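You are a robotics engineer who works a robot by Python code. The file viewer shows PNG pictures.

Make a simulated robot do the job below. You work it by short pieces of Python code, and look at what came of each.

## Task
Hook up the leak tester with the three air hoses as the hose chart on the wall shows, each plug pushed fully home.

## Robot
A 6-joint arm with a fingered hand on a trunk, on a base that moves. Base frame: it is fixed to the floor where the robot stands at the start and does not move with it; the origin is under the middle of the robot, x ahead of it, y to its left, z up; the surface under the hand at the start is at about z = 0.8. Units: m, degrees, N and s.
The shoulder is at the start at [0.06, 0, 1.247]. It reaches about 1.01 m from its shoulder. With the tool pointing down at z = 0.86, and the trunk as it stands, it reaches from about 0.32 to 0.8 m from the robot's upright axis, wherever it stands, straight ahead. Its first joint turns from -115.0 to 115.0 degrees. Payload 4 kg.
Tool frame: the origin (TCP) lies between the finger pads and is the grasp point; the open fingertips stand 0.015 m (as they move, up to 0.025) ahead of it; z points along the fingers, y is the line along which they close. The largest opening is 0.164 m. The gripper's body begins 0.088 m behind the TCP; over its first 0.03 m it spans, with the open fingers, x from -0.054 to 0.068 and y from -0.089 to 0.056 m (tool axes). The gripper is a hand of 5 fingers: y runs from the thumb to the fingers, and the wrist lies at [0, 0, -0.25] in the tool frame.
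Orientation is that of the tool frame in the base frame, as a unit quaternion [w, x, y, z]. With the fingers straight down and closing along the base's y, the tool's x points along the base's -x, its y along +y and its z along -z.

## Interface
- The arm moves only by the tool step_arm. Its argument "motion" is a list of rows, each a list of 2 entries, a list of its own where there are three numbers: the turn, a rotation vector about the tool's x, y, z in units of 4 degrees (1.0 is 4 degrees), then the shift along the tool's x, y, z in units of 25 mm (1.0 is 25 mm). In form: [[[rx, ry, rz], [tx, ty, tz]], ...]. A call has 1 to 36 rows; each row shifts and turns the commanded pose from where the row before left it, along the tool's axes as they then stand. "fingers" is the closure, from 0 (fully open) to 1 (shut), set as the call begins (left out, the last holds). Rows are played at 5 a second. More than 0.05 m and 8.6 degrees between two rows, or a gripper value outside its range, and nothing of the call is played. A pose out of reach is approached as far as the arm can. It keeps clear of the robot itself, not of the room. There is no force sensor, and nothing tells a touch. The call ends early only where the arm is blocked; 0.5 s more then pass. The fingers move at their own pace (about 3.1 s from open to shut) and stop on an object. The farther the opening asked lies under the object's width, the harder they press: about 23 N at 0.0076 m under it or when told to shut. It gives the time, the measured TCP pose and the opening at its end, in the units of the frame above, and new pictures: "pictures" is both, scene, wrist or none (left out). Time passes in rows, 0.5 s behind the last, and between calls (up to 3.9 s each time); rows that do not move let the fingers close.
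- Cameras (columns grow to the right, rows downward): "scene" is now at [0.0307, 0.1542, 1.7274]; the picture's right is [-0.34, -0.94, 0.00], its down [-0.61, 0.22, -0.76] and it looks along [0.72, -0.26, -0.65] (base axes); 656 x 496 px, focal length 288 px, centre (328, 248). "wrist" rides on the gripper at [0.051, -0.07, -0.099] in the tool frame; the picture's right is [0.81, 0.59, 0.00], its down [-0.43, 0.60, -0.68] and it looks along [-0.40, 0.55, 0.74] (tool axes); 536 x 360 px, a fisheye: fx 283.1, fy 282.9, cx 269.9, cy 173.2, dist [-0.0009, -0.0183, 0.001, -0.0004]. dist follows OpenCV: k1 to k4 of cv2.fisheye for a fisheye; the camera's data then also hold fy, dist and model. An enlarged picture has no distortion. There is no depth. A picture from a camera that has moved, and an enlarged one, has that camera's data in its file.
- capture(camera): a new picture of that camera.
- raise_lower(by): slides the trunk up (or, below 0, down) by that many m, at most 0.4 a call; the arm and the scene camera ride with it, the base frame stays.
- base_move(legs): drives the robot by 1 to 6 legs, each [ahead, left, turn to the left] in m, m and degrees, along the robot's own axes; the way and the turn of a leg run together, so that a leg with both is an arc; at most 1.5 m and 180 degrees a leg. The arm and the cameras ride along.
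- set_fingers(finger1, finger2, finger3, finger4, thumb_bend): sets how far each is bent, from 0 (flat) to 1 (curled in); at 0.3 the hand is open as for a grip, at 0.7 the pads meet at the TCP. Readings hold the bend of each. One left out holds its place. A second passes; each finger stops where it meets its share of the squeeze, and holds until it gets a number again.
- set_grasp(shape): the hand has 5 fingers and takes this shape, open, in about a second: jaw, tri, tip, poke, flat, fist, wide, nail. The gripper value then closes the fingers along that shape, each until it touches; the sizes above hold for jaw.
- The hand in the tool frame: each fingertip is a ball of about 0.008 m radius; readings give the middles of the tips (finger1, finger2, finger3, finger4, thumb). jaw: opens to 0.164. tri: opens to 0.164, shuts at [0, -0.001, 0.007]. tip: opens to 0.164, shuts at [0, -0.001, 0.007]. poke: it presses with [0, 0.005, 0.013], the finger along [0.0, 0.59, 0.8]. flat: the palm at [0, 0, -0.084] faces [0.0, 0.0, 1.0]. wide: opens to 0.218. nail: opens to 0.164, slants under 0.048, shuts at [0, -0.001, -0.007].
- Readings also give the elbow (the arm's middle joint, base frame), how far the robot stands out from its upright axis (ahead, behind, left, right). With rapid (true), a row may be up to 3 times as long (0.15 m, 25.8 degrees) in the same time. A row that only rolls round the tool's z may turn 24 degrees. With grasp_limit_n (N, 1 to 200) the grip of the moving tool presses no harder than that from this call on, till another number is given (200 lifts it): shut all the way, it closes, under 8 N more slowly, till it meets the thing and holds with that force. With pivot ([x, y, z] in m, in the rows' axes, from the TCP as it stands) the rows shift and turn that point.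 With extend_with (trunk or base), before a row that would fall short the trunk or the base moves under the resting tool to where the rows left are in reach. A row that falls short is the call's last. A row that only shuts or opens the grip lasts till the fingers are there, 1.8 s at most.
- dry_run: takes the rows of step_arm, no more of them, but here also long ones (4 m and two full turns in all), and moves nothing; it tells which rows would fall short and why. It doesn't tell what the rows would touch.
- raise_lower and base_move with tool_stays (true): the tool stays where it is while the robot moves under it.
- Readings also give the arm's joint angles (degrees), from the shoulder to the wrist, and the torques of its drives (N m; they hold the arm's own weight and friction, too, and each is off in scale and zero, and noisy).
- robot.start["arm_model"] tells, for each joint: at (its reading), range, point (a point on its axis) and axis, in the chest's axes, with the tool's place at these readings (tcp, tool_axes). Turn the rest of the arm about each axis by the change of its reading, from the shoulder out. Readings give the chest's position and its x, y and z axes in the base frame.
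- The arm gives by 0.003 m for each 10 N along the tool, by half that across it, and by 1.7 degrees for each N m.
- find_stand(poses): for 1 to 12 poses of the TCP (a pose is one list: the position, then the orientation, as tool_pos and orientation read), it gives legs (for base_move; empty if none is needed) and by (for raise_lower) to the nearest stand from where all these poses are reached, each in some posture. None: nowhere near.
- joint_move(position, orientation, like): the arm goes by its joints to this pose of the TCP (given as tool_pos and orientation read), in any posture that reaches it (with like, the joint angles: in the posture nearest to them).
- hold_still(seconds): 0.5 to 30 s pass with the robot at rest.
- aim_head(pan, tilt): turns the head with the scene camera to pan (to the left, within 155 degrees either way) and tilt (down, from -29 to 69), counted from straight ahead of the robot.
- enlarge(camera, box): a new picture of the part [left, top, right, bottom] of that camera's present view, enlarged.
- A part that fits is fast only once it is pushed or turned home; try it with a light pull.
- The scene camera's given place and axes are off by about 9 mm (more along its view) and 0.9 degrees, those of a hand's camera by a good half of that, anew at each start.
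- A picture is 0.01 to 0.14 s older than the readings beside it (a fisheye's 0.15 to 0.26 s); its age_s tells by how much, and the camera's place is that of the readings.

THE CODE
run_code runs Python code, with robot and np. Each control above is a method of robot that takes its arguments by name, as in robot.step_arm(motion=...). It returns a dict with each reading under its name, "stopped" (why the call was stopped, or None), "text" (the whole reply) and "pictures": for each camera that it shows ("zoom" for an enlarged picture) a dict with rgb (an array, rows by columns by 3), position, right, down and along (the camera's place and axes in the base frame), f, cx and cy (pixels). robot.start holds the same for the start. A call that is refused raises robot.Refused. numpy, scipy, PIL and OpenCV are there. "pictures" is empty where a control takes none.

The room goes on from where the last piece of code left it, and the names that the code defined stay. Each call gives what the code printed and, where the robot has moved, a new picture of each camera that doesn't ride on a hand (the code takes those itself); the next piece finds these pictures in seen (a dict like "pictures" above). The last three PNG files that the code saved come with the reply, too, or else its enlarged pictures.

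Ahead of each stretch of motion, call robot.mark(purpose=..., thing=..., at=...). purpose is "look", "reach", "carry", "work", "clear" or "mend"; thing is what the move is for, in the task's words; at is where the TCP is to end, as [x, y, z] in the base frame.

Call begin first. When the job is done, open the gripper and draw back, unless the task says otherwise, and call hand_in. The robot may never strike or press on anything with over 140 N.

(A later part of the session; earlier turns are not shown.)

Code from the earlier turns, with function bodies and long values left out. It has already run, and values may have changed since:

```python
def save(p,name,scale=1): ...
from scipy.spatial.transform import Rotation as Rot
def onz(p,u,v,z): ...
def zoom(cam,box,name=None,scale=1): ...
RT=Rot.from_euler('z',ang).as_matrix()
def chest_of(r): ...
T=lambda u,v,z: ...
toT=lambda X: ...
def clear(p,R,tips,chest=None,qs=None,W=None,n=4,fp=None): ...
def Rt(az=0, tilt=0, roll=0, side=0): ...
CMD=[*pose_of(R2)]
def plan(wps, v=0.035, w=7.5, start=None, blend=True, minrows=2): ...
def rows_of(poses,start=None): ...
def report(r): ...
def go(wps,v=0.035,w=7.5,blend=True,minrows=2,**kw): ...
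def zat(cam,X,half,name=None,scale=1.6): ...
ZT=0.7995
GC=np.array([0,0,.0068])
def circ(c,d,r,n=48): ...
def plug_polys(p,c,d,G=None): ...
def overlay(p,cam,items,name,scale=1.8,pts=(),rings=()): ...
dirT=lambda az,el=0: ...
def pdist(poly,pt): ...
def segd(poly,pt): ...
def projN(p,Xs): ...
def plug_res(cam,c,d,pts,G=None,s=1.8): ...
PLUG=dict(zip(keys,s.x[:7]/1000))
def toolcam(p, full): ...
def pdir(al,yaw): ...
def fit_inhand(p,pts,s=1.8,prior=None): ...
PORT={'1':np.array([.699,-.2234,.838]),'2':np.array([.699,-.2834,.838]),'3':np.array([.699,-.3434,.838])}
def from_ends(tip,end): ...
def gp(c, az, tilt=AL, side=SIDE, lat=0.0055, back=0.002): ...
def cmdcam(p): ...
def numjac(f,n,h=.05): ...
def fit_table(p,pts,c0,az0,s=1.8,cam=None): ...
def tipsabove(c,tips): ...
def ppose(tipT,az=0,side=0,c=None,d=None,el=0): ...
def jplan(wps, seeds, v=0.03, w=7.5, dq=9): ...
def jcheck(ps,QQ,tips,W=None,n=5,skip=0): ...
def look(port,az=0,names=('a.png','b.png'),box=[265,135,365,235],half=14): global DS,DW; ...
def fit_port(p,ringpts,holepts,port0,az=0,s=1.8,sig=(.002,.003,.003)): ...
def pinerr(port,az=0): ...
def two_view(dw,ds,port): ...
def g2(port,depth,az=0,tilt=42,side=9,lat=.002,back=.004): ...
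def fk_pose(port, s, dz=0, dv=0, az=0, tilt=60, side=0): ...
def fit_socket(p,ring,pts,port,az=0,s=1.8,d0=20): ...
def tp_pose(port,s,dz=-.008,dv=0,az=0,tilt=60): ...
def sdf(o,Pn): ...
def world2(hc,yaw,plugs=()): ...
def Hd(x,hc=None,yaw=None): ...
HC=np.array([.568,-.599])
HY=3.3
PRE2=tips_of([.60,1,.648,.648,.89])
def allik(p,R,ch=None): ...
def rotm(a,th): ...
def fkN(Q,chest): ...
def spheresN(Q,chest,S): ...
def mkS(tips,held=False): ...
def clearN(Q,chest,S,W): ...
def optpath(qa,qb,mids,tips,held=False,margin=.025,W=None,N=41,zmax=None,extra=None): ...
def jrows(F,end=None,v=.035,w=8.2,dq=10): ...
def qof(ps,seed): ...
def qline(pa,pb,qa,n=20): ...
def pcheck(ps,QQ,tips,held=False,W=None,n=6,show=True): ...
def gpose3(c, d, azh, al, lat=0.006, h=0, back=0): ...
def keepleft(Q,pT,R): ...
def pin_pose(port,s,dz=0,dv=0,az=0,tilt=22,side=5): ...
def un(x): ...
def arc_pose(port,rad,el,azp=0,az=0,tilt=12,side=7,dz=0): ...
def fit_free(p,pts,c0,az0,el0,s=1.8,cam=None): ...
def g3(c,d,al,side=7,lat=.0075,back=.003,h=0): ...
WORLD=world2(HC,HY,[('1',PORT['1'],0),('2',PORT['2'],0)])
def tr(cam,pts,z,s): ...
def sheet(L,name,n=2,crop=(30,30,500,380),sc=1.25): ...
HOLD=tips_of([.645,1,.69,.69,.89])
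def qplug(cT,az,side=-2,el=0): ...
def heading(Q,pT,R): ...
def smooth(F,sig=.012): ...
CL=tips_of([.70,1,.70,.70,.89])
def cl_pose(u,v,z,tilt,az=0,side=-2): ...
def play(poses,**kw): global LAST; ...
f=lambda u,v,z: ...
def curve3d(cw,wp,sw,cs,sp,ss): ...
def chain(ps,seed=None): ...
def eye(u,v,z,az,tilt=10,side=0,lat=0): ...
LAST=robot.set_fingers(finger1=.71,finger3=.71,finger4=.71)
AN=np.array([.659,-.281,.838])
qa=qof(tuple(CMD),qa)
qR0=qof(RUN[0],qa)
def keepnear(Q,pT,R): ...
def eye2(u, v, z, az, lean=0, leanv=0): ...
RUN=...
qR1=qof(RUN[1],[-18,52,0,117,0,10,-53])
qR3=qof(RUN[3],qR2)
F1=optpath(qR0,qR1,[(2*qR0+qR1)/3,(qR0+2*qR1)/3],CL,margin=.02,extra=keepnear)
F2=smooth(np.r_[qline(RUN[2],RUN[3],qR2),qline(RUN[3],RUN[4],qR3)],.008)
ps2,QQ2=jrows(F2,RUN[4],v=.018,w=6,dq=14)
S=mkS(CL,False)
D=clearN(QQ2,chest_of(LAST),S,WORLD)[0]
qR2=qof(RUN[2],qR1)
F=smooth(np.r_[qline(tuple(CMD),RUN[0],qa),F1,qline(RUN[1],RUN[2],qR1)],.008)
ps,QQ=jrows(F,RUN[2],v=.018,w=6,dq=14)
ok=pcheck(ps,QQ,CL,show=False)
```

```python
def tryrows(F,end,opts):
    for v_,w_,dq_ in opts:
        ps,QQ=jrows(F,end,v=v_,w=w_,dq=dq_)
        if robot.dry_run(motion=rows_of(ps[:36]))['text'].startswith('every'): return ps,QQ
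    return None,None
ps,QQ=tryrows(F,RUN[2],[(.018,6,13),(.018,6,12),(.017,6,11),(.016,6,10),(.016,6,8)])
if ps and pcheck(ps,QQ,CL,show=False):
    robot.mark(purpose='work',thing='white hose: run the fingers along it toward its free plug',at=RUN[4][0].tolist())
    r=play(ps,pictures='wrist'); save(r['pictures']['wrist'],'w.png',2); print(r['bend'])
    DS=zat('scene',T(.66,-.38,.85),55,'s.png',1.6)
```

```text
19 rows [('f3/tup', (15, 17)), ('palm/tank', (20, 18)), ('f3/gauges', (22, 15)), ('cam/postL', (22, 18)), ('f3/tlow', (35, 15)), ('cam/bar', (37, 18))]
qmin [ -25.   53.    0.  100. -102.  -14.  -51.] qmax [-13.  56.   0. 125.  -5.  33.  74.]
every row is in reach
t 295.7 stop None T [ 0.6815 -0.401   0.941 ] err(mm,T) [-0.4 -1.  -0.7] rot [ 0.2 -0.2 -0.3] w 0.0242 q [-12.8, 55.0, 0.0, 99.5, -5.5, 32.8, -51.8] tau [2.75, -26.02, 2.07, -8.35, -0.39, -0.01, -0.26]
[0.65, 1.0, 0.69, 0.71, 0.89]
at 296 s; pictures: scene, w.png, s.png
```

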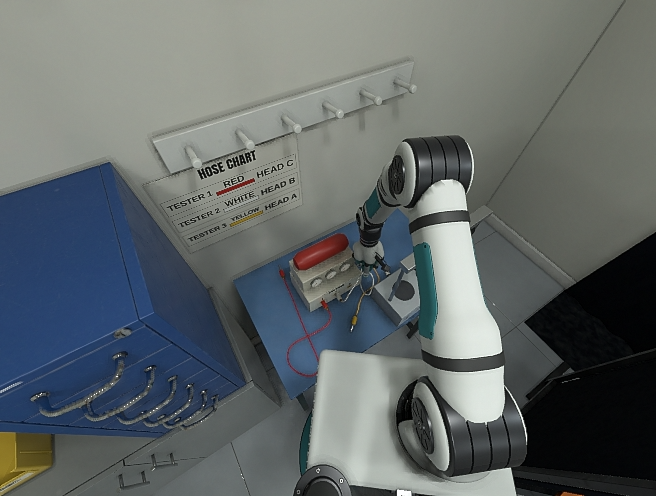

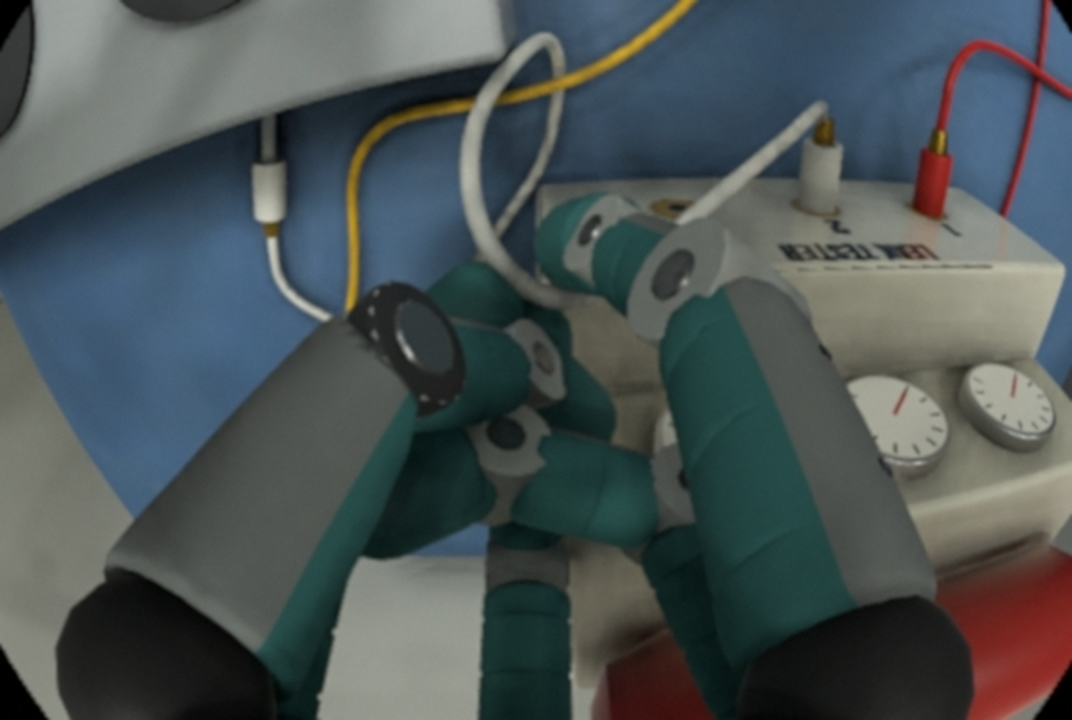

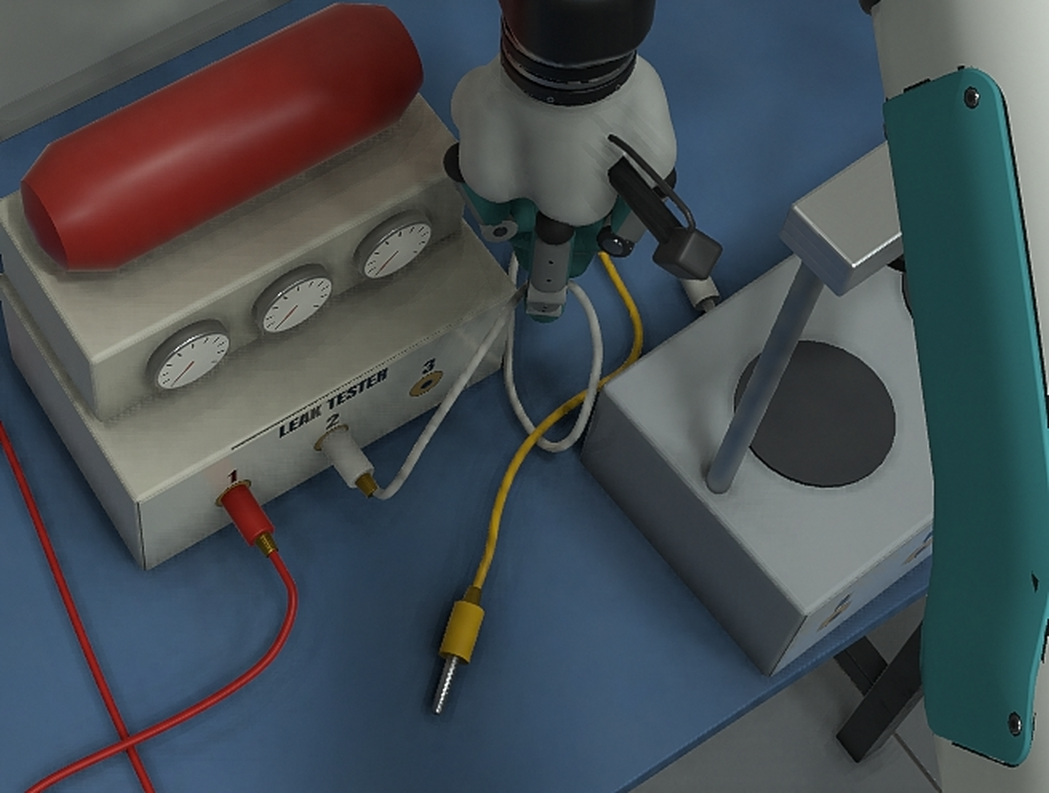

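```python
print(LAST['fingertips'])
D1=zoom('wrist',[205,85,365,245],'a.png',1.8)
D2=zoom('wrist',[100,50,260,210],'b.png',1.8)
DS=zat('scene',T(.73,-.49,.81),25,'c.png',1.6)
```

```text
[[0.0157, -0.0021, 0.01], [-0.014, -0.0172, -0.0522], [-0.004, 0.0084, 0.0066], [-0.006, -0.0039, 0.006], [0.0001, 0.0175, -0.021]]
at 296 s; pictures: a.png, b.png, c.png
```

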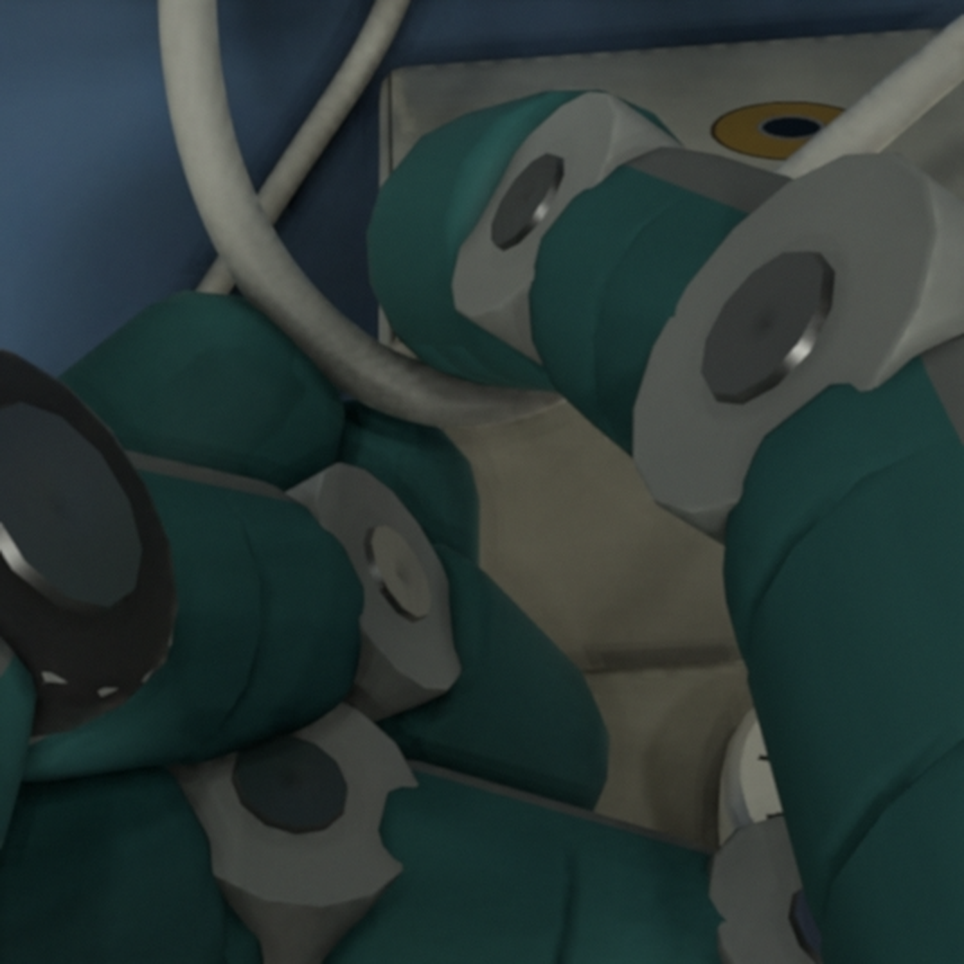

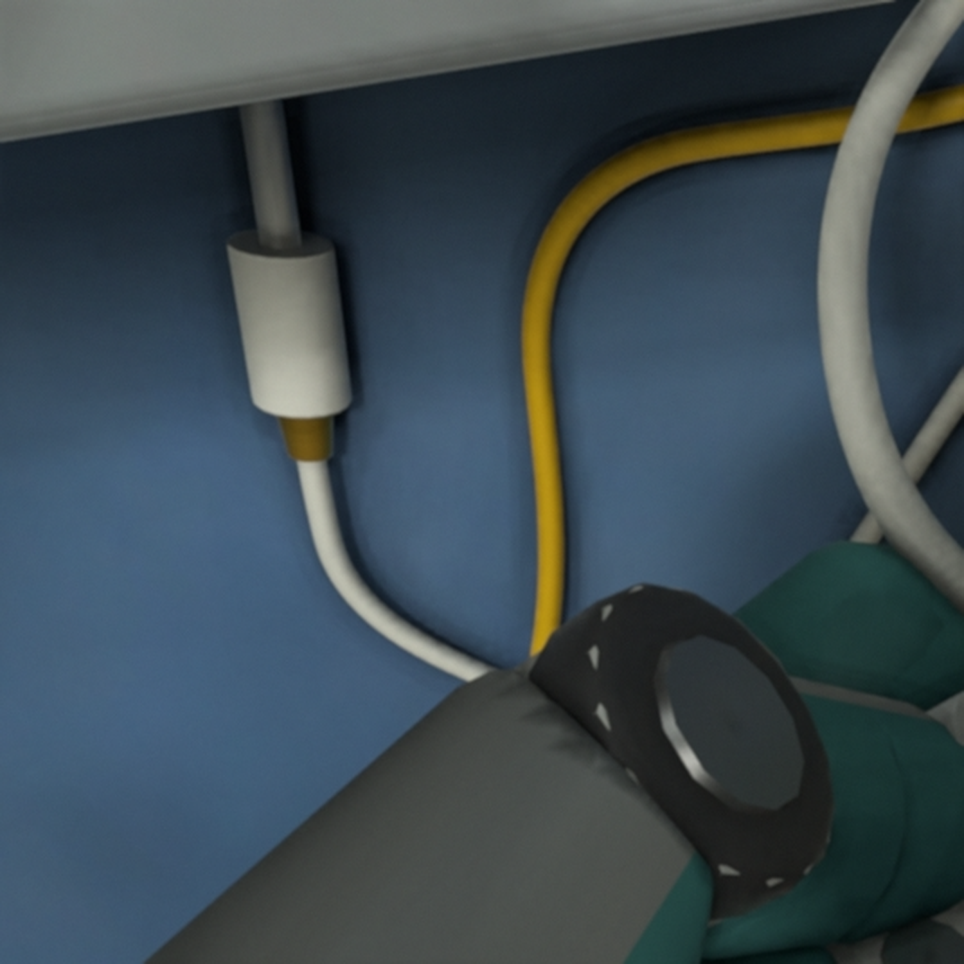

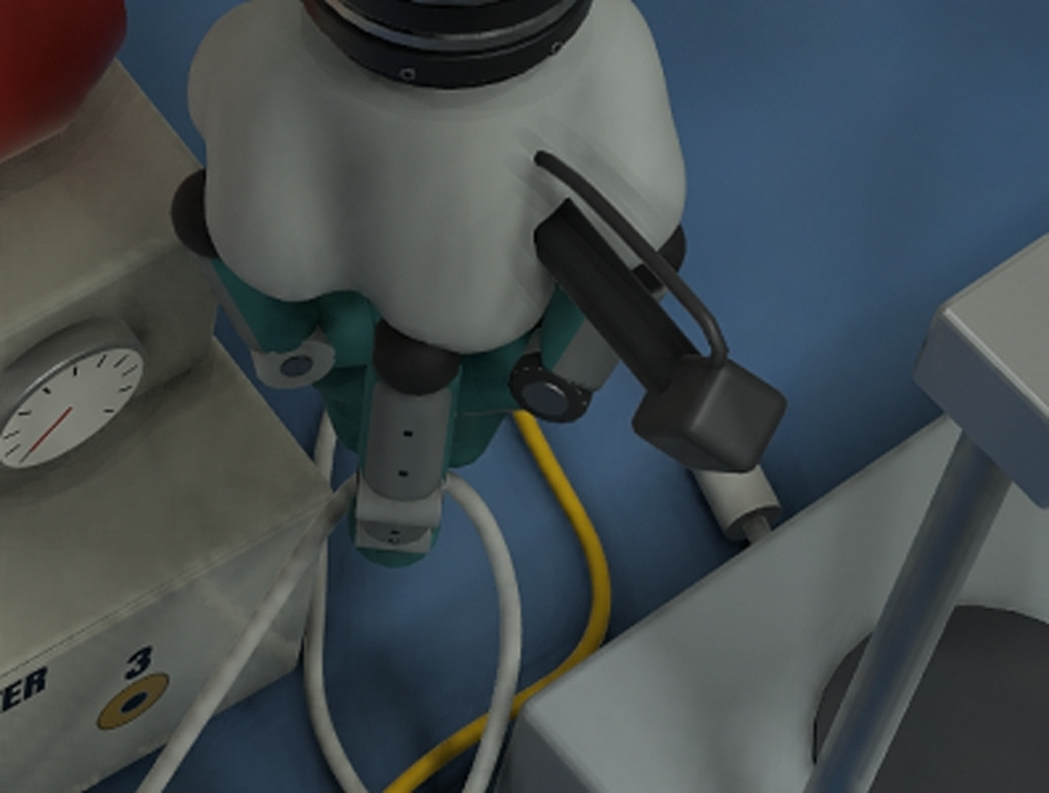

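```python
pts=dict(bar=[(228,246),(240,325),(252,402),(300,417),(351,402),(344,325),(335,250),(310,234),(245,231)],pin=[(241,108),(250,170),(258,228),(283,103),(292,165),(300,228)],fer=[(281,424),(290,455),(334,422),(332,453),(312,461)])
cWb,aWb=fit_table(D2,pts,(.685,-.535),180)
overlay(D2,cmdcam(D2),[(T(*cWb,ZT+PLUG['br']),dirT(aWb))],'b.png')
cw=cmdcam(D2); f=lambda p_,z=ZT+.002: toT(onz(cw,*((np.array(p_)+.5)/1.8-.5),z))[:2].round(4).tolist()
print('yellow',[f(p_) for p_ in [(830,128),(700,140),(620,172),(565,230),(538,310),(540,400),(548,500),(548,600),(543,645)]])
print('white',[f(p_) for p_ in [(313,470),(330,550),(385,620),(480,672)]],[f(p_) for p_ in [(870,530),(950,390)]])
print('head top edge',[f(p_,.889) for p_ in [(5,138),(440,78),(880,3)]])
print(Hd(np.array([.643,-.207])),Hd(np.array([.643,-.35])))
```

```text
table fit [ 682.9 -522.4  166.9] maxres 2.0
yellow [[0.6586, -0.4252], [0.659, -0.447], [0.6631, -0.4613], [0.6717, -0.4729], [0.6848, -0.4812], [0.7011, -0.4852], [0.7208, -0.489], [0.7424, -0.4947], [0.7527, -0.4985]]
white [[0.7118, -0.532], [0.7285, -0.5348], [0.7447, -0.5291], [0.7582, -0.5134]] [[0.7312, -0.4278], [0.7042, -0.4096]]
head top edge [[0.6387, -0.5001], [0.6361, -0.4525], [0.6323, -0.4065]]
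Traceback (most recent call last):
  File "code195", line 8, in <module>
    print(Hd(np.array([.643,-.207])),Hd(np.array([.643,-.35])))
          ~~^^^^^^^^^^^^^^^^^^^^^^^^
  File "code87", line 26, in Hd
    return Rot.from_euler('z',yaw,degrees=True).apply(np.array(x)-[*HC0,0])+[*hc,0]
                                                      ~~~~~~~~~~~^~~~~~~~~
ValueError: operands could not be broadcast together with shapes (2,) (3,)
at 296 s; pictures: b.png
```

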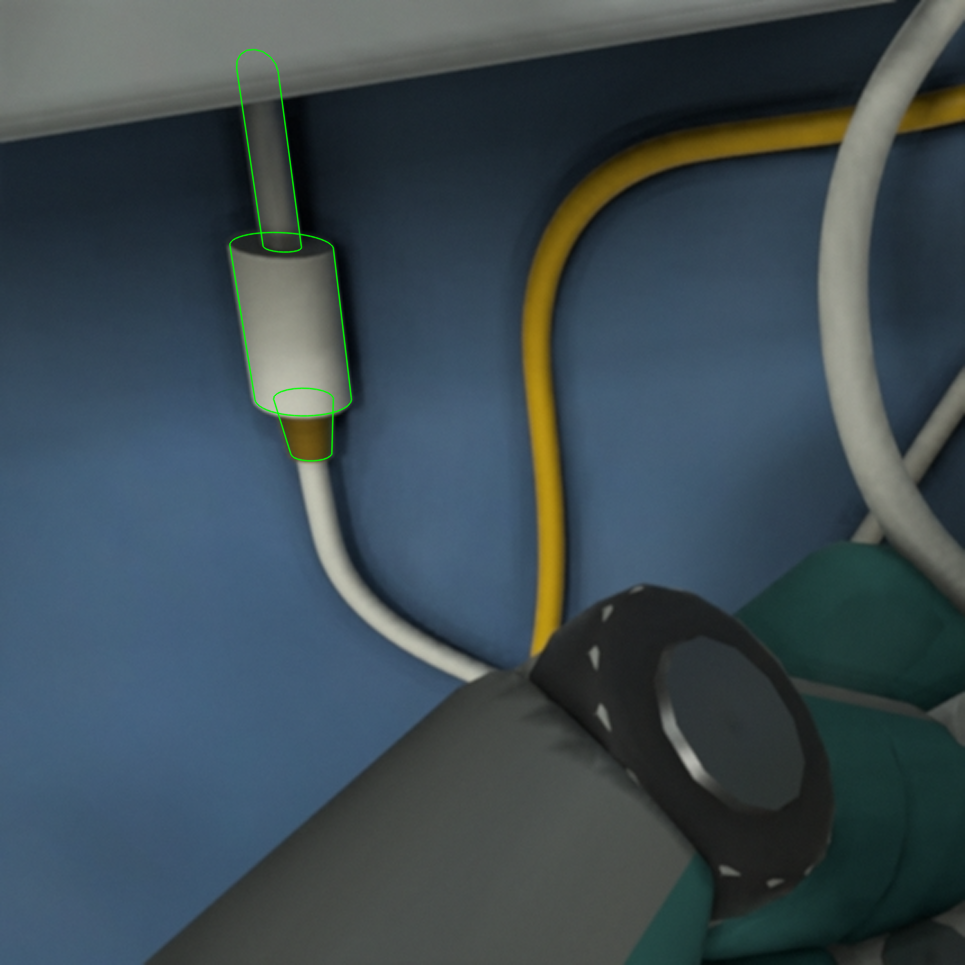

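```python
ch=chest_of(LAST); qn=np.array(LAST['joint angles'])
for azh in (-13,167,-193):
  for tl in (0,-4,4):
    for bk in (0,-.002):
        g=gp((*cWb,ZT+.0085),azh,tilt=tl,side=0,lat=.007,back=bk)
        print(azh,tl,bk,clear(*g,PRE2,ch,[0,70,0,100,0,10,(-18-azh)],n=6))
```

```text
-13 0 0 (array([ 0.6362, 75.8979,  0.    , 78.9395,  0.1217, 25.1237, -7.4434]), np.float64(1.5220082262217888e-06), [('f4/head', -4), ('f5/head', -1), ('f4/table', 0), ('f3/table', 0), ('f1/table', 0), ('palm/head', 11)])
-13 0 -0.002 (array([ 0.5487, 76.06  ,  0.    , 78.5026,  0.1204, 25.3984, -7.3545]), np.float64(1.9875880088944506e-06), [('f4/head', -2), ('f5/head', 0), ('f4/table', 0), ('f3/table', 0), ('f1/table', 0), ('palm/head', 12)])
-13 -4 0 (array([-0.1279, 77.5178,  0.    , 74.8229, -3.1026, 31.2957, -3.8675]), np.float64(2.1083479238686008e-08), [('f4/head', -1), ('f3/table', 0), ('f1/table', 0), ('f4/table', 1), ('f5/head', 5), ('palm/head', 16)])
-13 -4 -0.002 (array([-0.2105, 77.6988,  0.    , 74.3548, -3.0672, 31.5845, -3.8233]), np.float64(2.342130333348148e-08), [('f3/table', 0), ('f1/table', 0), ('f4/head', 1), ('f4/table', 1), ('f5/head', 6), ('palm/head', 16)])
-13 4 0 (array([  1.4459,  74.6236,   0.    ,  82.6398,   5.5254,  19.1891,
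       -13.3048]), np.float64(7.884091653784621e-07), [('f4/head', -8), ('f5/head', -7), ('f4/table', 0), ('f1/table', 1), ('f3/table', 1), ('palm/head', 8)])
-13 4 -0.002 (array([  1.3532,  74.7693,   0.    ,  82.2288,   5.4363,  19.4497,
       -13.1197]), np.float64(1.06623228639347e-06), [('f4/head', -6), ('f5/head', -5), ('f4/table', 0), ('f1/table', 1), ('f3/table', 1), ('palm/head', 8)])
167 0 0 (array([  -0.6733,   75.3829,    0.    ,   80.3382,    0.1139,   24.2384,
       -172.    ]), np.float64(0.07397211573099095), [('f2/head', -3), ('f4/table', 0), ('f3/table', 0), ('f1/table', 0), ('palm/head', 12), ('f3/head', 22)])
167 0 -0.002 (array([  -0.5886,   75.2268,    0.    ,   80.7678,    0.1151,   23.9649,
       -172.    ]), np.float64(0.07442213603125797), [('f2/head', -5), ('f4/table', 0), ('f3/table', 0), ('f1/table', 0), ('palm/head', 12), ('f3/head', 20)])
167 -4 0 (array([   0.1038,   74.1438,    0.    ,   84.005 ,    5.4986,   18.2577,
       -172.    ]), np.float64(0.10455221506171045), [('f2/head', -9), ('f3/table', 0), ('f1/table', 0), ('f4/table', 1), ('palm/head', 8), ('fore/padA', 11)])
167 -4 -0.002 (array([   0.1936,   74.0036,    0.    ,   84.4101,    5.5938,   17.9972,
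       -172.    ]), np.float64(0.10553669986076739), [('f2/head', -11), ('f3/table', 0), ('f1/table', 0), ('f4/table', 1), ('palm/head', 8), ('fore/padA', 10)])
167 4 0 (array([  -1.4067,   76.9625,    0.    ,   76.2682,   -3.0266,   30.4379,
       -172.    ]), np.float64(0.055672470469686694), [('f4/table', 0), ('f1/table', 1), ('f3/table', 1), ('f2/head', 3), ('palm/head', 17), ('f3/head', 25)])
167 4 -0.002 (array([  -1.3268,   76.7885,    0.    ,   76.7269,   -3.0627,   30.1518,
       -172.    ]), np.float64(0.05588614599162817), [('f4/table', 0), ('f1/table', 1), ('f2/head', 1), ('f3/table', 1), ('palm/head', 16), ('f3/head', 23)])
-193 0 0 (array([ -0.6707,  75.3831,   0.    ,  80.3376,   0.1254,  24.2392,
       172.    ]), np.float64(0.009735355531296189), [('f2/head', -3), ('f4/table', 0), ('f3/table', 0), ('f1/table', 0), ('palm/head', 12), ('f3/head', 22)])
-193 0 -0.002 (array([ -0.586 ,  75.227 ,   0.    ,  80.7673,   0.1268,  23.9658,
       172.    ]), np.float64(0.009283841103782895), [('f2/head', -5), ('f4/table', 0), ('f3/table', 0), ('f1/table', 0), ('palm/head', 12), ('f3/head', 20)])
-193 -4 0 (array([  0.1082,  74.144 ,   0.    ,  84.005 ,   5.5247,  18.2587,
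       168.0028]), np.float64(3.4990165312751503e-07), [('f2/head', -9), ('f3/table', 0), ('f1/table', 0), ('f4/table', 1), ('palm/head', 8), ('fore/padA', 11)])
-193 -4 -0.002 (array([  0.1981,  74.0037,   0.    ,  84.4101,   5.6209,  17.9983,
       167.8137]), np.float64(3.1246390144415824e-07), [('f2/head', -11), ('f3/table', 0), ('f1/table', 0), ('f4/table', 1), ('palm/head', 8), ('fore/padA', 10)])
-193 4 0 (array([ -1.4046,  76.9627,   0.    ,  76.2675,  -3.0195,  30.4386,
       172.    ]), np.float64(0.028060664960277763), [('f4/table', 0), ('f1/table', 1), ('f3/table', 1), ('f2/head', 3), ('palm/head', 17), ('f3/head', 25)])
-193 4 -0.002 (array([ -1.3248,  76.7887,   0.    ,  76.7262,  -3.0555,  30.1525,
       172.    ]), np.float64(0.02784618541822823), [('f4/table', 0), ('f1/table', 1), ('f2/head', 1), ('f3/table', 1), ('palm/head', 16), ('f3/head', 23)])
at 296 s; pictures: none, as the robot has not moved
```

```python
WB=world2(np.array(HC)+[.0025,0],HY,[('1',PORT[0] if not isinstance(PORT,dict) else list(PORT.values())[0],0)])
for azh in (-20,-13,-5,3):
  for tl in (-4,-7,-10):
        g=gp((*cWb,ZT+.009),azh,tilt=tl,side=0,lat=.007,back=-.003)
        print(azh,tl,[x_ for x_ in clear(*g,PRE2,ch,[0,70,0,100,0,10,(-18-azh)],W=WB,n=8)[2] if 'table' not in x_[0]][:4])
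```

```text
-20 -4 [('f4/head', -5), ('f5/head', 7), ('palm/head', 16), ('f2/head', 17)]
-20 -7 [('f4/head', -3), ('f5/head', 11), ('palm/head', 19), ('f2/head', 20)]
-20 -10 [('f4/head', -1), ('f5/head', 15), ('f2/head', 23), ('palm/head', 23)]
-13 -4 [('f4/head', -1), ('f5/head', 5), ('palm/head', 16), ('f2/head', 18)]
-13 -7 [('f4/head', 1), ('f5/head', 9), ('palm/head', 20), ('f2/head', 21)]
-13 -10 [('f4/head', 4), ('f5/head', 13), ('palm/head', 24), ('f2/head', 24)]
-5 -4 [('f5/head', 3), ('f4/head', 5), ('palm/head', 17), ('cam/head', 17)]
-5 -7 [('f4/head', 7), ('f5/head', 8), ('palm/head', 21), ('cam/head', 21)]
-5 -10 [('f4/head', 9), ('f5/head', 12), ('palm/head', 25), ('cam/head', 26)]
3 -4 [('f5/head', 2), ('f4/head', 11), ('cam/head', 16), ('palm/head', 18)]
3 -7 [('f5/head', 7), ('f4/head', 13), ('cam/head', 19), ('palm/head', 22)]
3 -10 [('f5/head', 11), ('f4/head', 16), ('cam/head', 22), ('palm/head', 27)]
at 296 s; pictures: none, as the robot has not moved
```

```python
WORLD=world2(np.array(HC)+[.002,0],HY,[('1',(.6955,-.2205,.8385),0),('2',(.6955,-.2803,.8385),0)])
g=gp((*cWb,ZT+.0095),-3,tilt=-6,side=0,lat=.007,back=-.003)
gU=(g[0]+T(.004,0,.045)-T(0,0,0),g[1]); mid=eye2(.70,-.475,.925,22,8)
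ps=plan([mid,gU],v=.02,w=6); QQ=chain(ps); ok=pcheck(ps,QQ,PRE2)
if ok:
    robot.mark(purpose='reach',thing='white hose, free plug',at=g[0].tolist())
    LAST=robot.set_fingers(finger1=.60,finger3=.648,finger4=.648)
    r=play(ps,pictures='wrist'); save(r['pictures']['wrist'],'w.png',2); print(r['bend'])
    DS=zat('scene',T(.66,-.40,.83),50,'s.png',1.6)
```

```text
12 rows [('f3/tup', (12, 0)), ('f4/head', (14, 11)), ('palm/tank', (19, 1)), ('cam/postL', (21, 0)), ('cam/bar', (37, 0)), ('f3/tlow', (37, 0))]
qmin [-13.  55.   0.  77.  -6.  33. -50.] qmax [ -1.  72.   0.  99.  -6.  38. -11.]
[[0.683, -0.404, 0.941], [0.693, -0.444, 0.936], [0.699, -0.485, 0.919], [0.692, -0.518, 0.876]]
every row is in reach
t 299.9 stop None T [ 0.6898 -0.5305  0.8601] err(mm,T) [-0.5 -1.  -0.7] rot [ 0.   0.2 -0.1] w 0.0303 q [-1.3, 72.2, 0.0, 77.1, -5.5, 35.9, -10.7] tau [1.45, -27.62, 2.11, -6.85, 0.0, 0.22, -0.31]
[0.6, 1.0, 0.64, 0.64, 0.89]
at 300 s; pictures: scene, w.png, s.png
```

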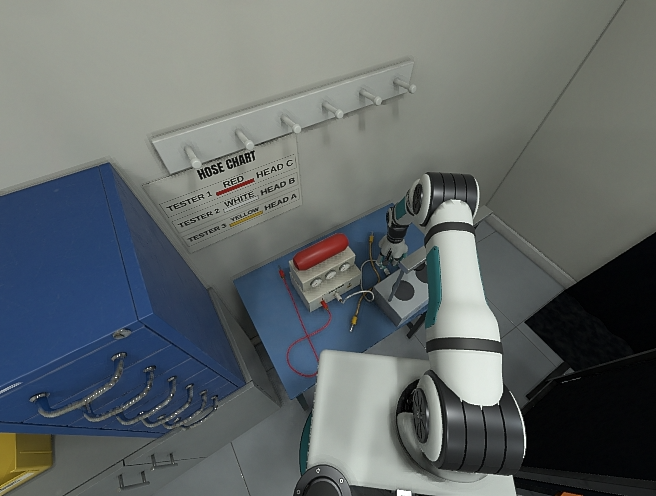

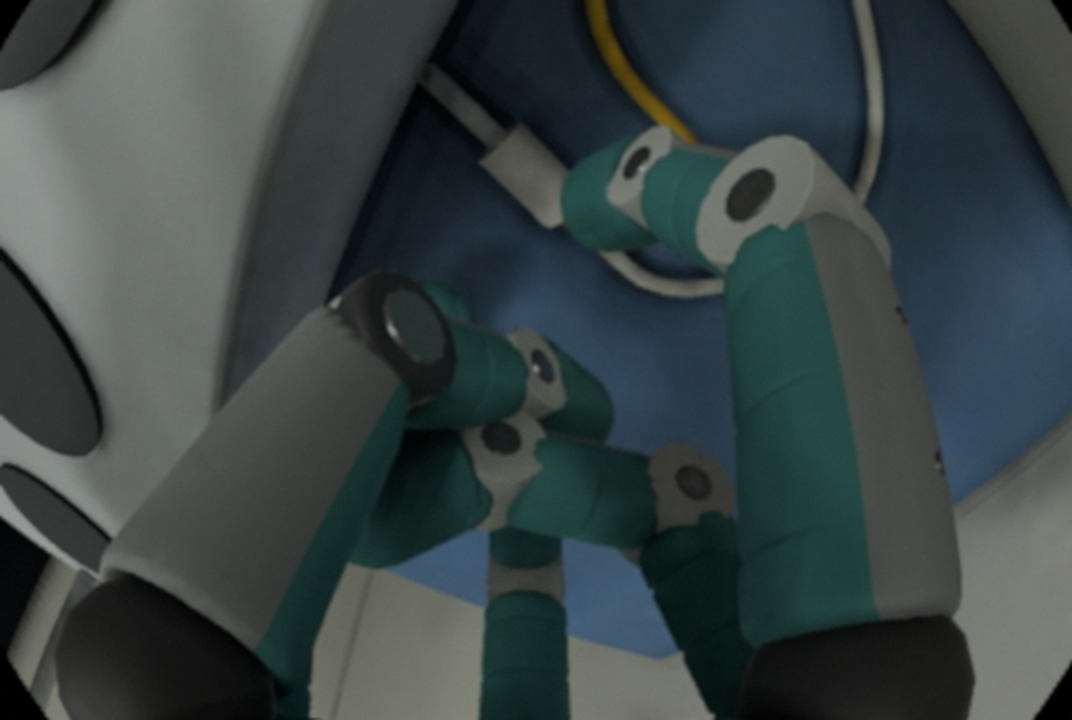

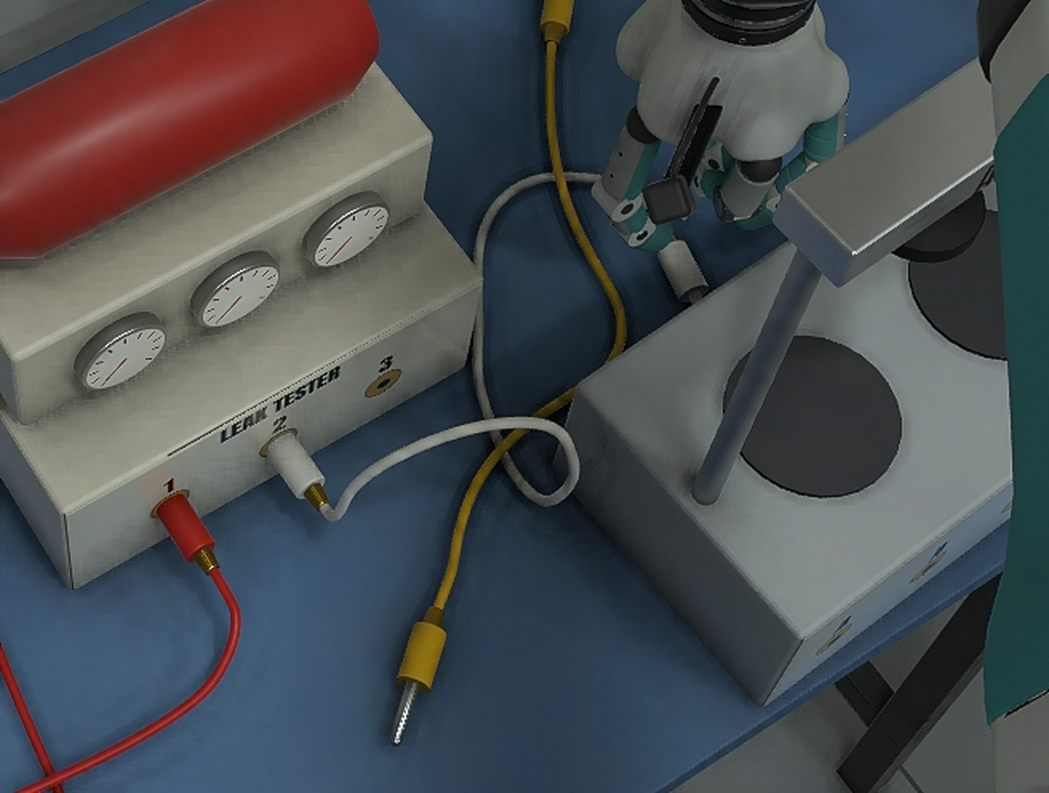

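```python
D1=zoom('wrist',[190,10,350,170],'a.png',1.8)
cw=cmdcam(D1)
overlay(D1,cw,[(T(*cWb,ZT+PLUG['br']),dirT(aWb))],'b.png',pts=[T(.6848,-.4812,ZT+.002),T(.7011,-.4852,ZT+.002),T(.7208,-.489,ZT+.002),T(.638,-.51,ZT),T(.640,-.54,ZT)])
```

```text
at 300 s; pictures: a.png, b.png
```

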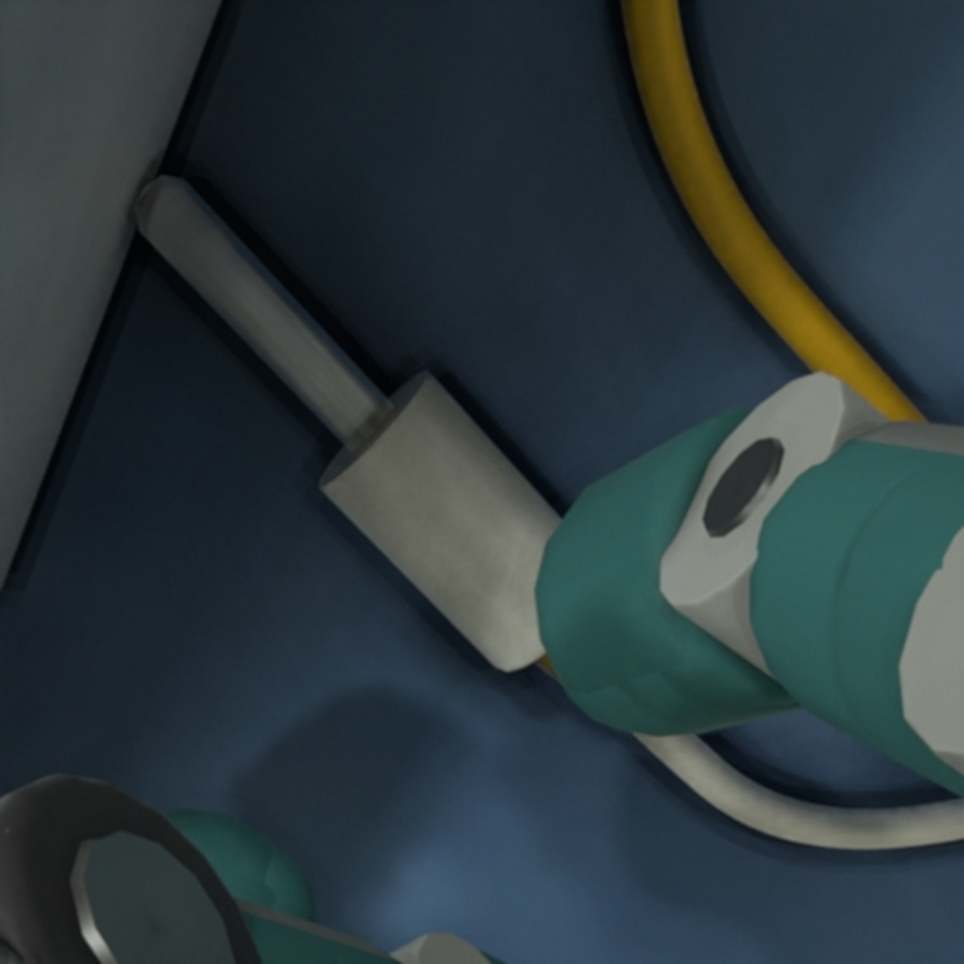

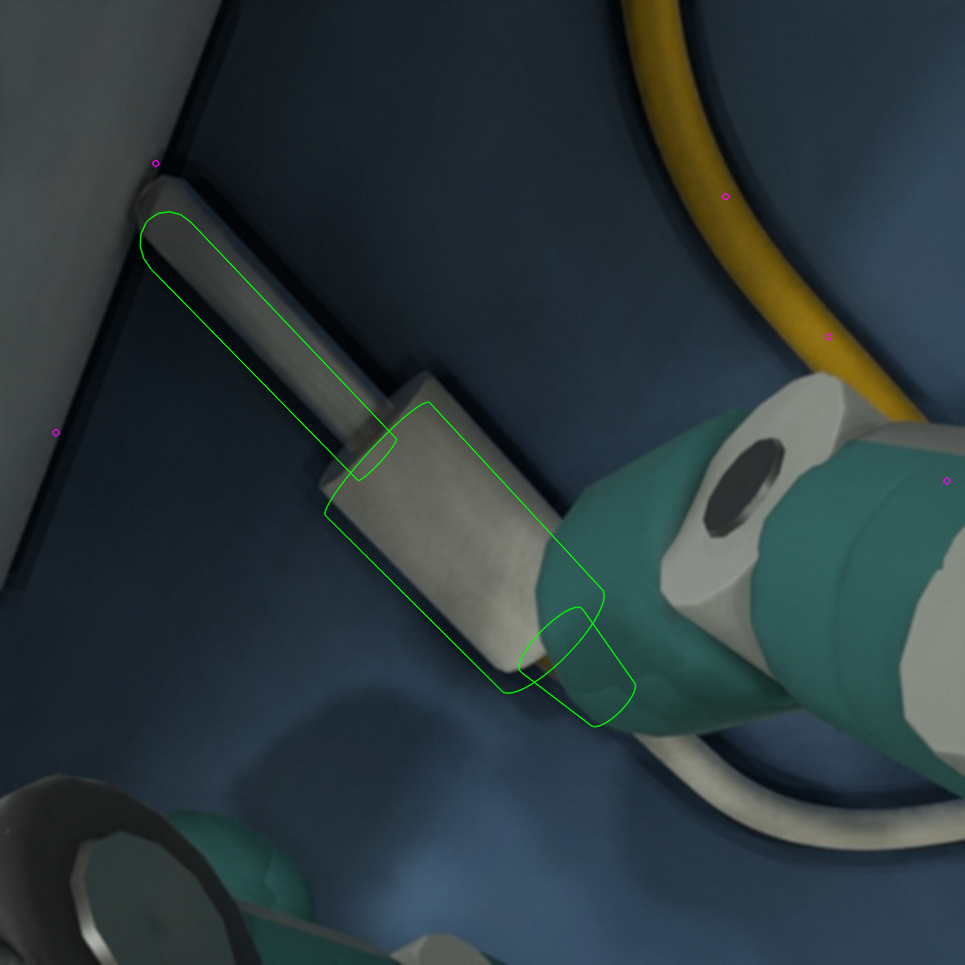

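```python
pts=dict(bar=[(320,487),(410,578),(505,670),(428,372),(490,440),(555,515),(345,447)],pin=[(140,228),(240,332),(340,435),(188,183),(290,292),(385,395),(150,183)],fer=[])
cWb,aWb=fit_table(D1,pts,cWb,aWb)
g=gp((*cWb,ZT+.0100),-4,tilt=-6,side=0,lat=.007,back=-.003)
print(clear(*g,PRE2,ch,LAST['joint angles'],n=6)[2])
r=go([g],v=.014); print(r['bend'])
LAST=robot.set_fingers(finger1=.645,finger3=.695,finger4=.695); print(LAST['bend'],LAST['fingertips']); report(LAST)
D1=zoom('wrist',[205,85,365,245],'a.png',1.8)
```

```text
table fit [ 681.2 -520.1  166.3] maxres 2.0
[('f3/table', 1), ('f1/table', 2), ('f4/table', 3), ('f5/head', 5), ('f4/head', 6), ('cam/head', 20)]
t 301.2 stop None T [ 0.6845 -0.5288  0.8171] err(mm,T) [ 0.  -1.4  0.8] rot [-0.2 -0.  -0.1] w 0.031 q [-1.2, 77.9, 0.0, 73.4, -5.8, 33.7, -9.5] tau [1.52, -26.27, 1.98, -5.63, 0.05, 0.38, -0.2]
[0.6, 1.0, 0.64, 0.64, 0.88]
[0.63, 1.0, 0.68, 0.69, 0.87] [[0.0207, -0.0072, 0.0064], [-0.014, -0.0172, -0.0522], [-0.0071, 0.0104, 0.0077], [-0.0101, -0.0033, 0.0072], [0.0, 0.0182, -0.0194]]
t 302.4 stop None T [ 0.6841 -0.5287  0.8172] err(mm,T) [-0.4 -1.4  0.9] rot [-0.2 -0.  -0.1] w 0.0261 q [-1.2, 77.8, 0.0, 73.5, -5.8, 33.6, -9.4] tau [1.02, -26.12, 2.09, -5.85, 0.13, 0.36, -0.24]
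at 303 s; pictures: scene, a.png
```

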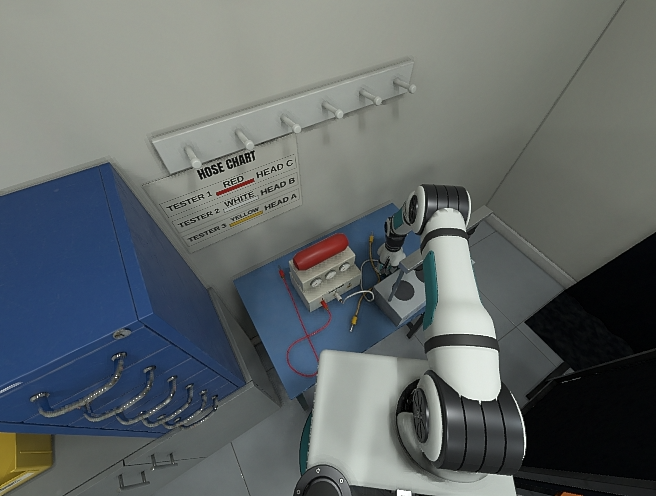

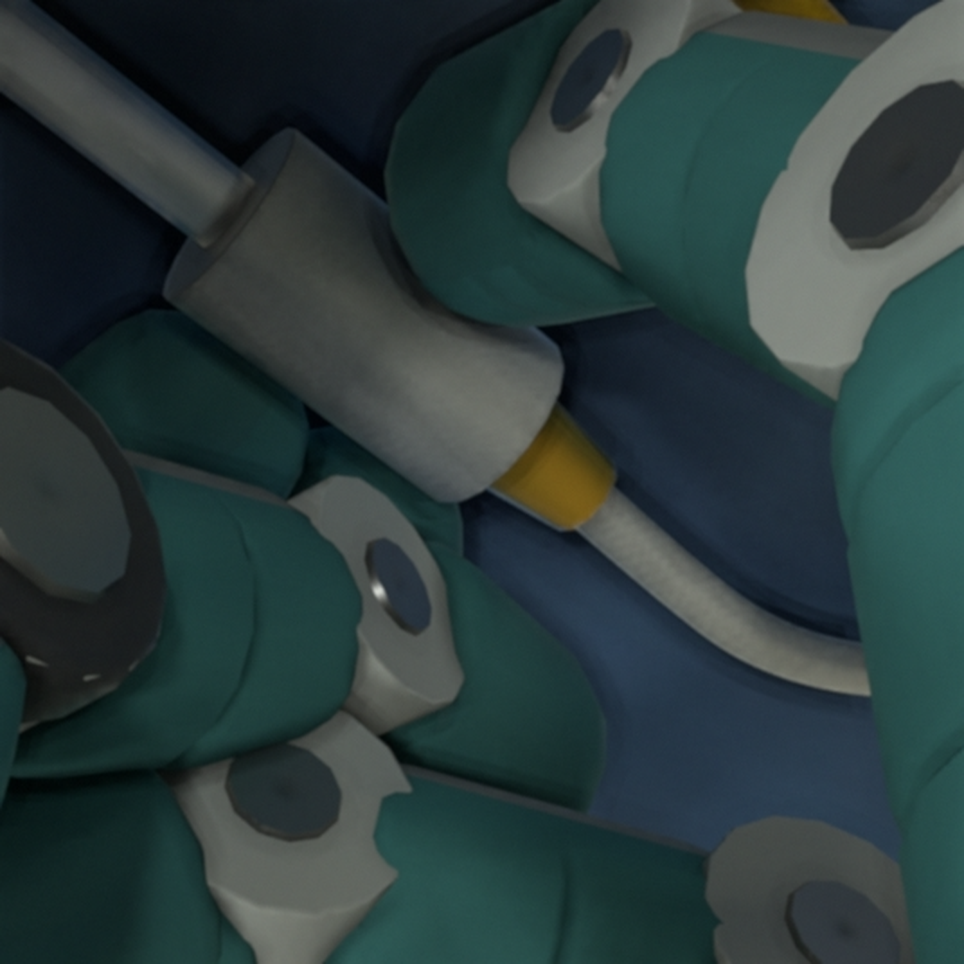

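```python
g2=gp((.703,-.518,ZT+.0088),8,tilt=0,side=0,lat=.007,back=0)
print(clear(*g2,HOLD,ch,LAST['joint angles'],n=6)[2])
robot.mark(purpose='carry',thing='white hose, free plug',at=g2[0].tolist())
r=go([g2],v=.006,w=3); print(r['bend'],r['fingertips'])
D1=zoom('wrist',[205,85,365,245],'a.png',1.8)
```

```text
[('f1/table', 1), ('f4/table', 1), ('f3/table', 1), ('cam/head', 12), ('f5/head', 13), ('palm/head', 22)]
t 304.8 stop None T [ 0.7055 -0.5258  0.8167] err(mm,T) [ 1.5 -0.9  1.6] rot [ 0.2 -0.  -0.3] w 0.0255 q [-1.1, 77.1, 0.0, 75.1, 0.3, 27.7, -26.8] tau [1.47, -24.23, 2.05, -6.1, 0.15, 0.05, -0.22]
[0.64, 1.0, 0.68, 0.68, 0.89] [[0.0167, -0.0079, 0.0072], [-0.014, -0.0172, -0.0522], [-0.0071, 0.0104, 0.0077], [-0.0116, -0.003, 0.0067], [0.0, 0.0173, -0.0176]]
at 305 s; pictures: scene, a.png
```

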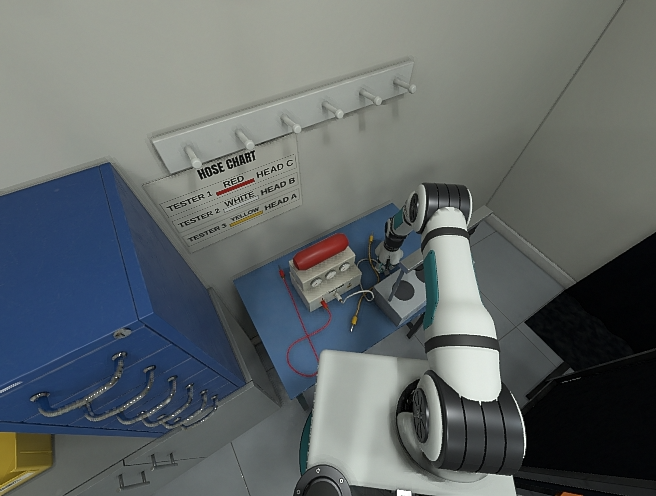

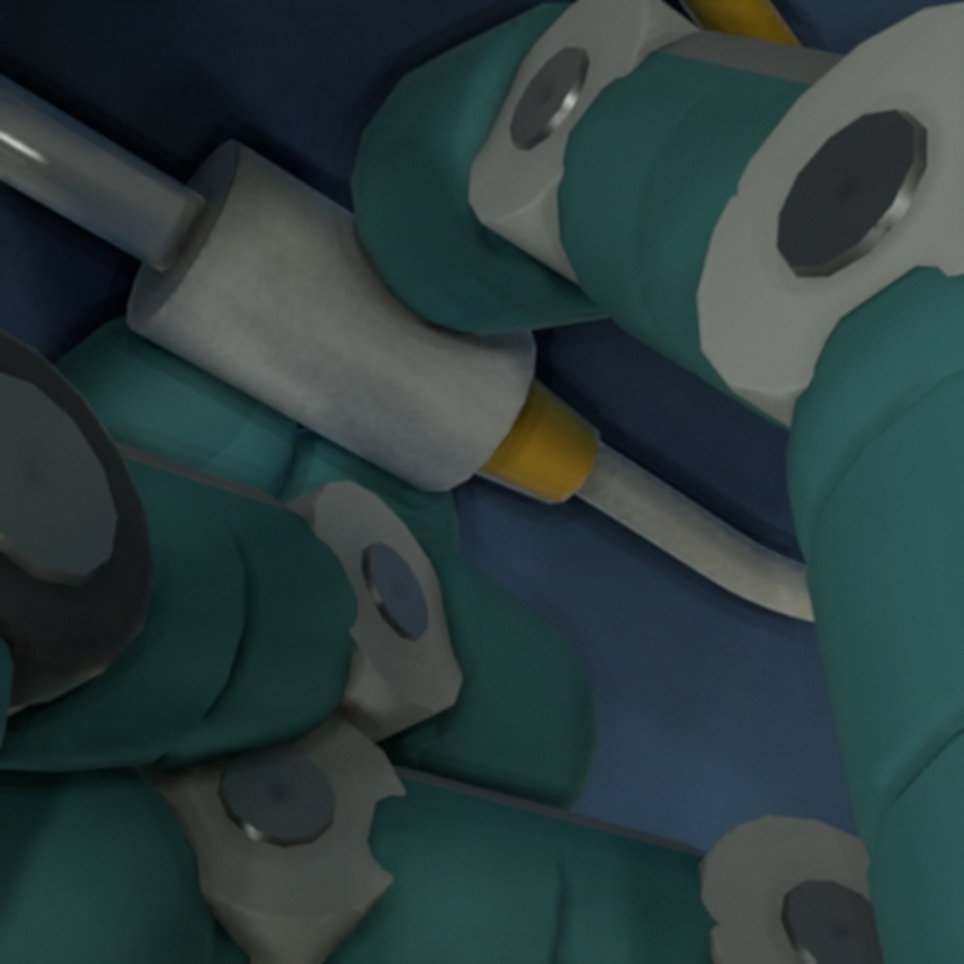

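```python
LAST=robot.set_fingers(finger1=.656,finger3=.70,finger4=.70); print(LAST['bend'])
def up(dz): return (CMD[0]+np.array([0,0,dz]),CMD[1])
ps=[up(d_) for d_ in (.001,.002,.002,.003,.003,.0045,.0065,.008,.0085)]
r=play(ps); print(r['bend'],r['fingertips'])
D1=zoom('wrist',[205,85,365,245],'a.png',1.8)
```

```text
[0.64, 1.0, 0.69, 0.68, 0.88]
t 308.2 stop None T [ 0.7048 -0.527   0.8229] err(mm,T) [ 0.8 -2.  -0.7] rot [ 0.2 -0.  -0.3] w 0.0246 q [-1.1, 76.0, 0.0, 76.2, 0.2, 27.7, -26.6] tau [1.23, -27.07, 1.99, -6.48, 0.14, 0.21, -0.25]
[0.64, 1.0, 0.68, 0.68, 0.88] [[0.0179, -0.0077, 0.0083], [-0.014, -0.0172, -0.0522], [-0.0057, 0.0091, 0.0075], [-0.01, -0.0035, 0.0084], [0.0008, 0.0169, -0.0179]]
at 308 s; pictures: scene, a.png
```

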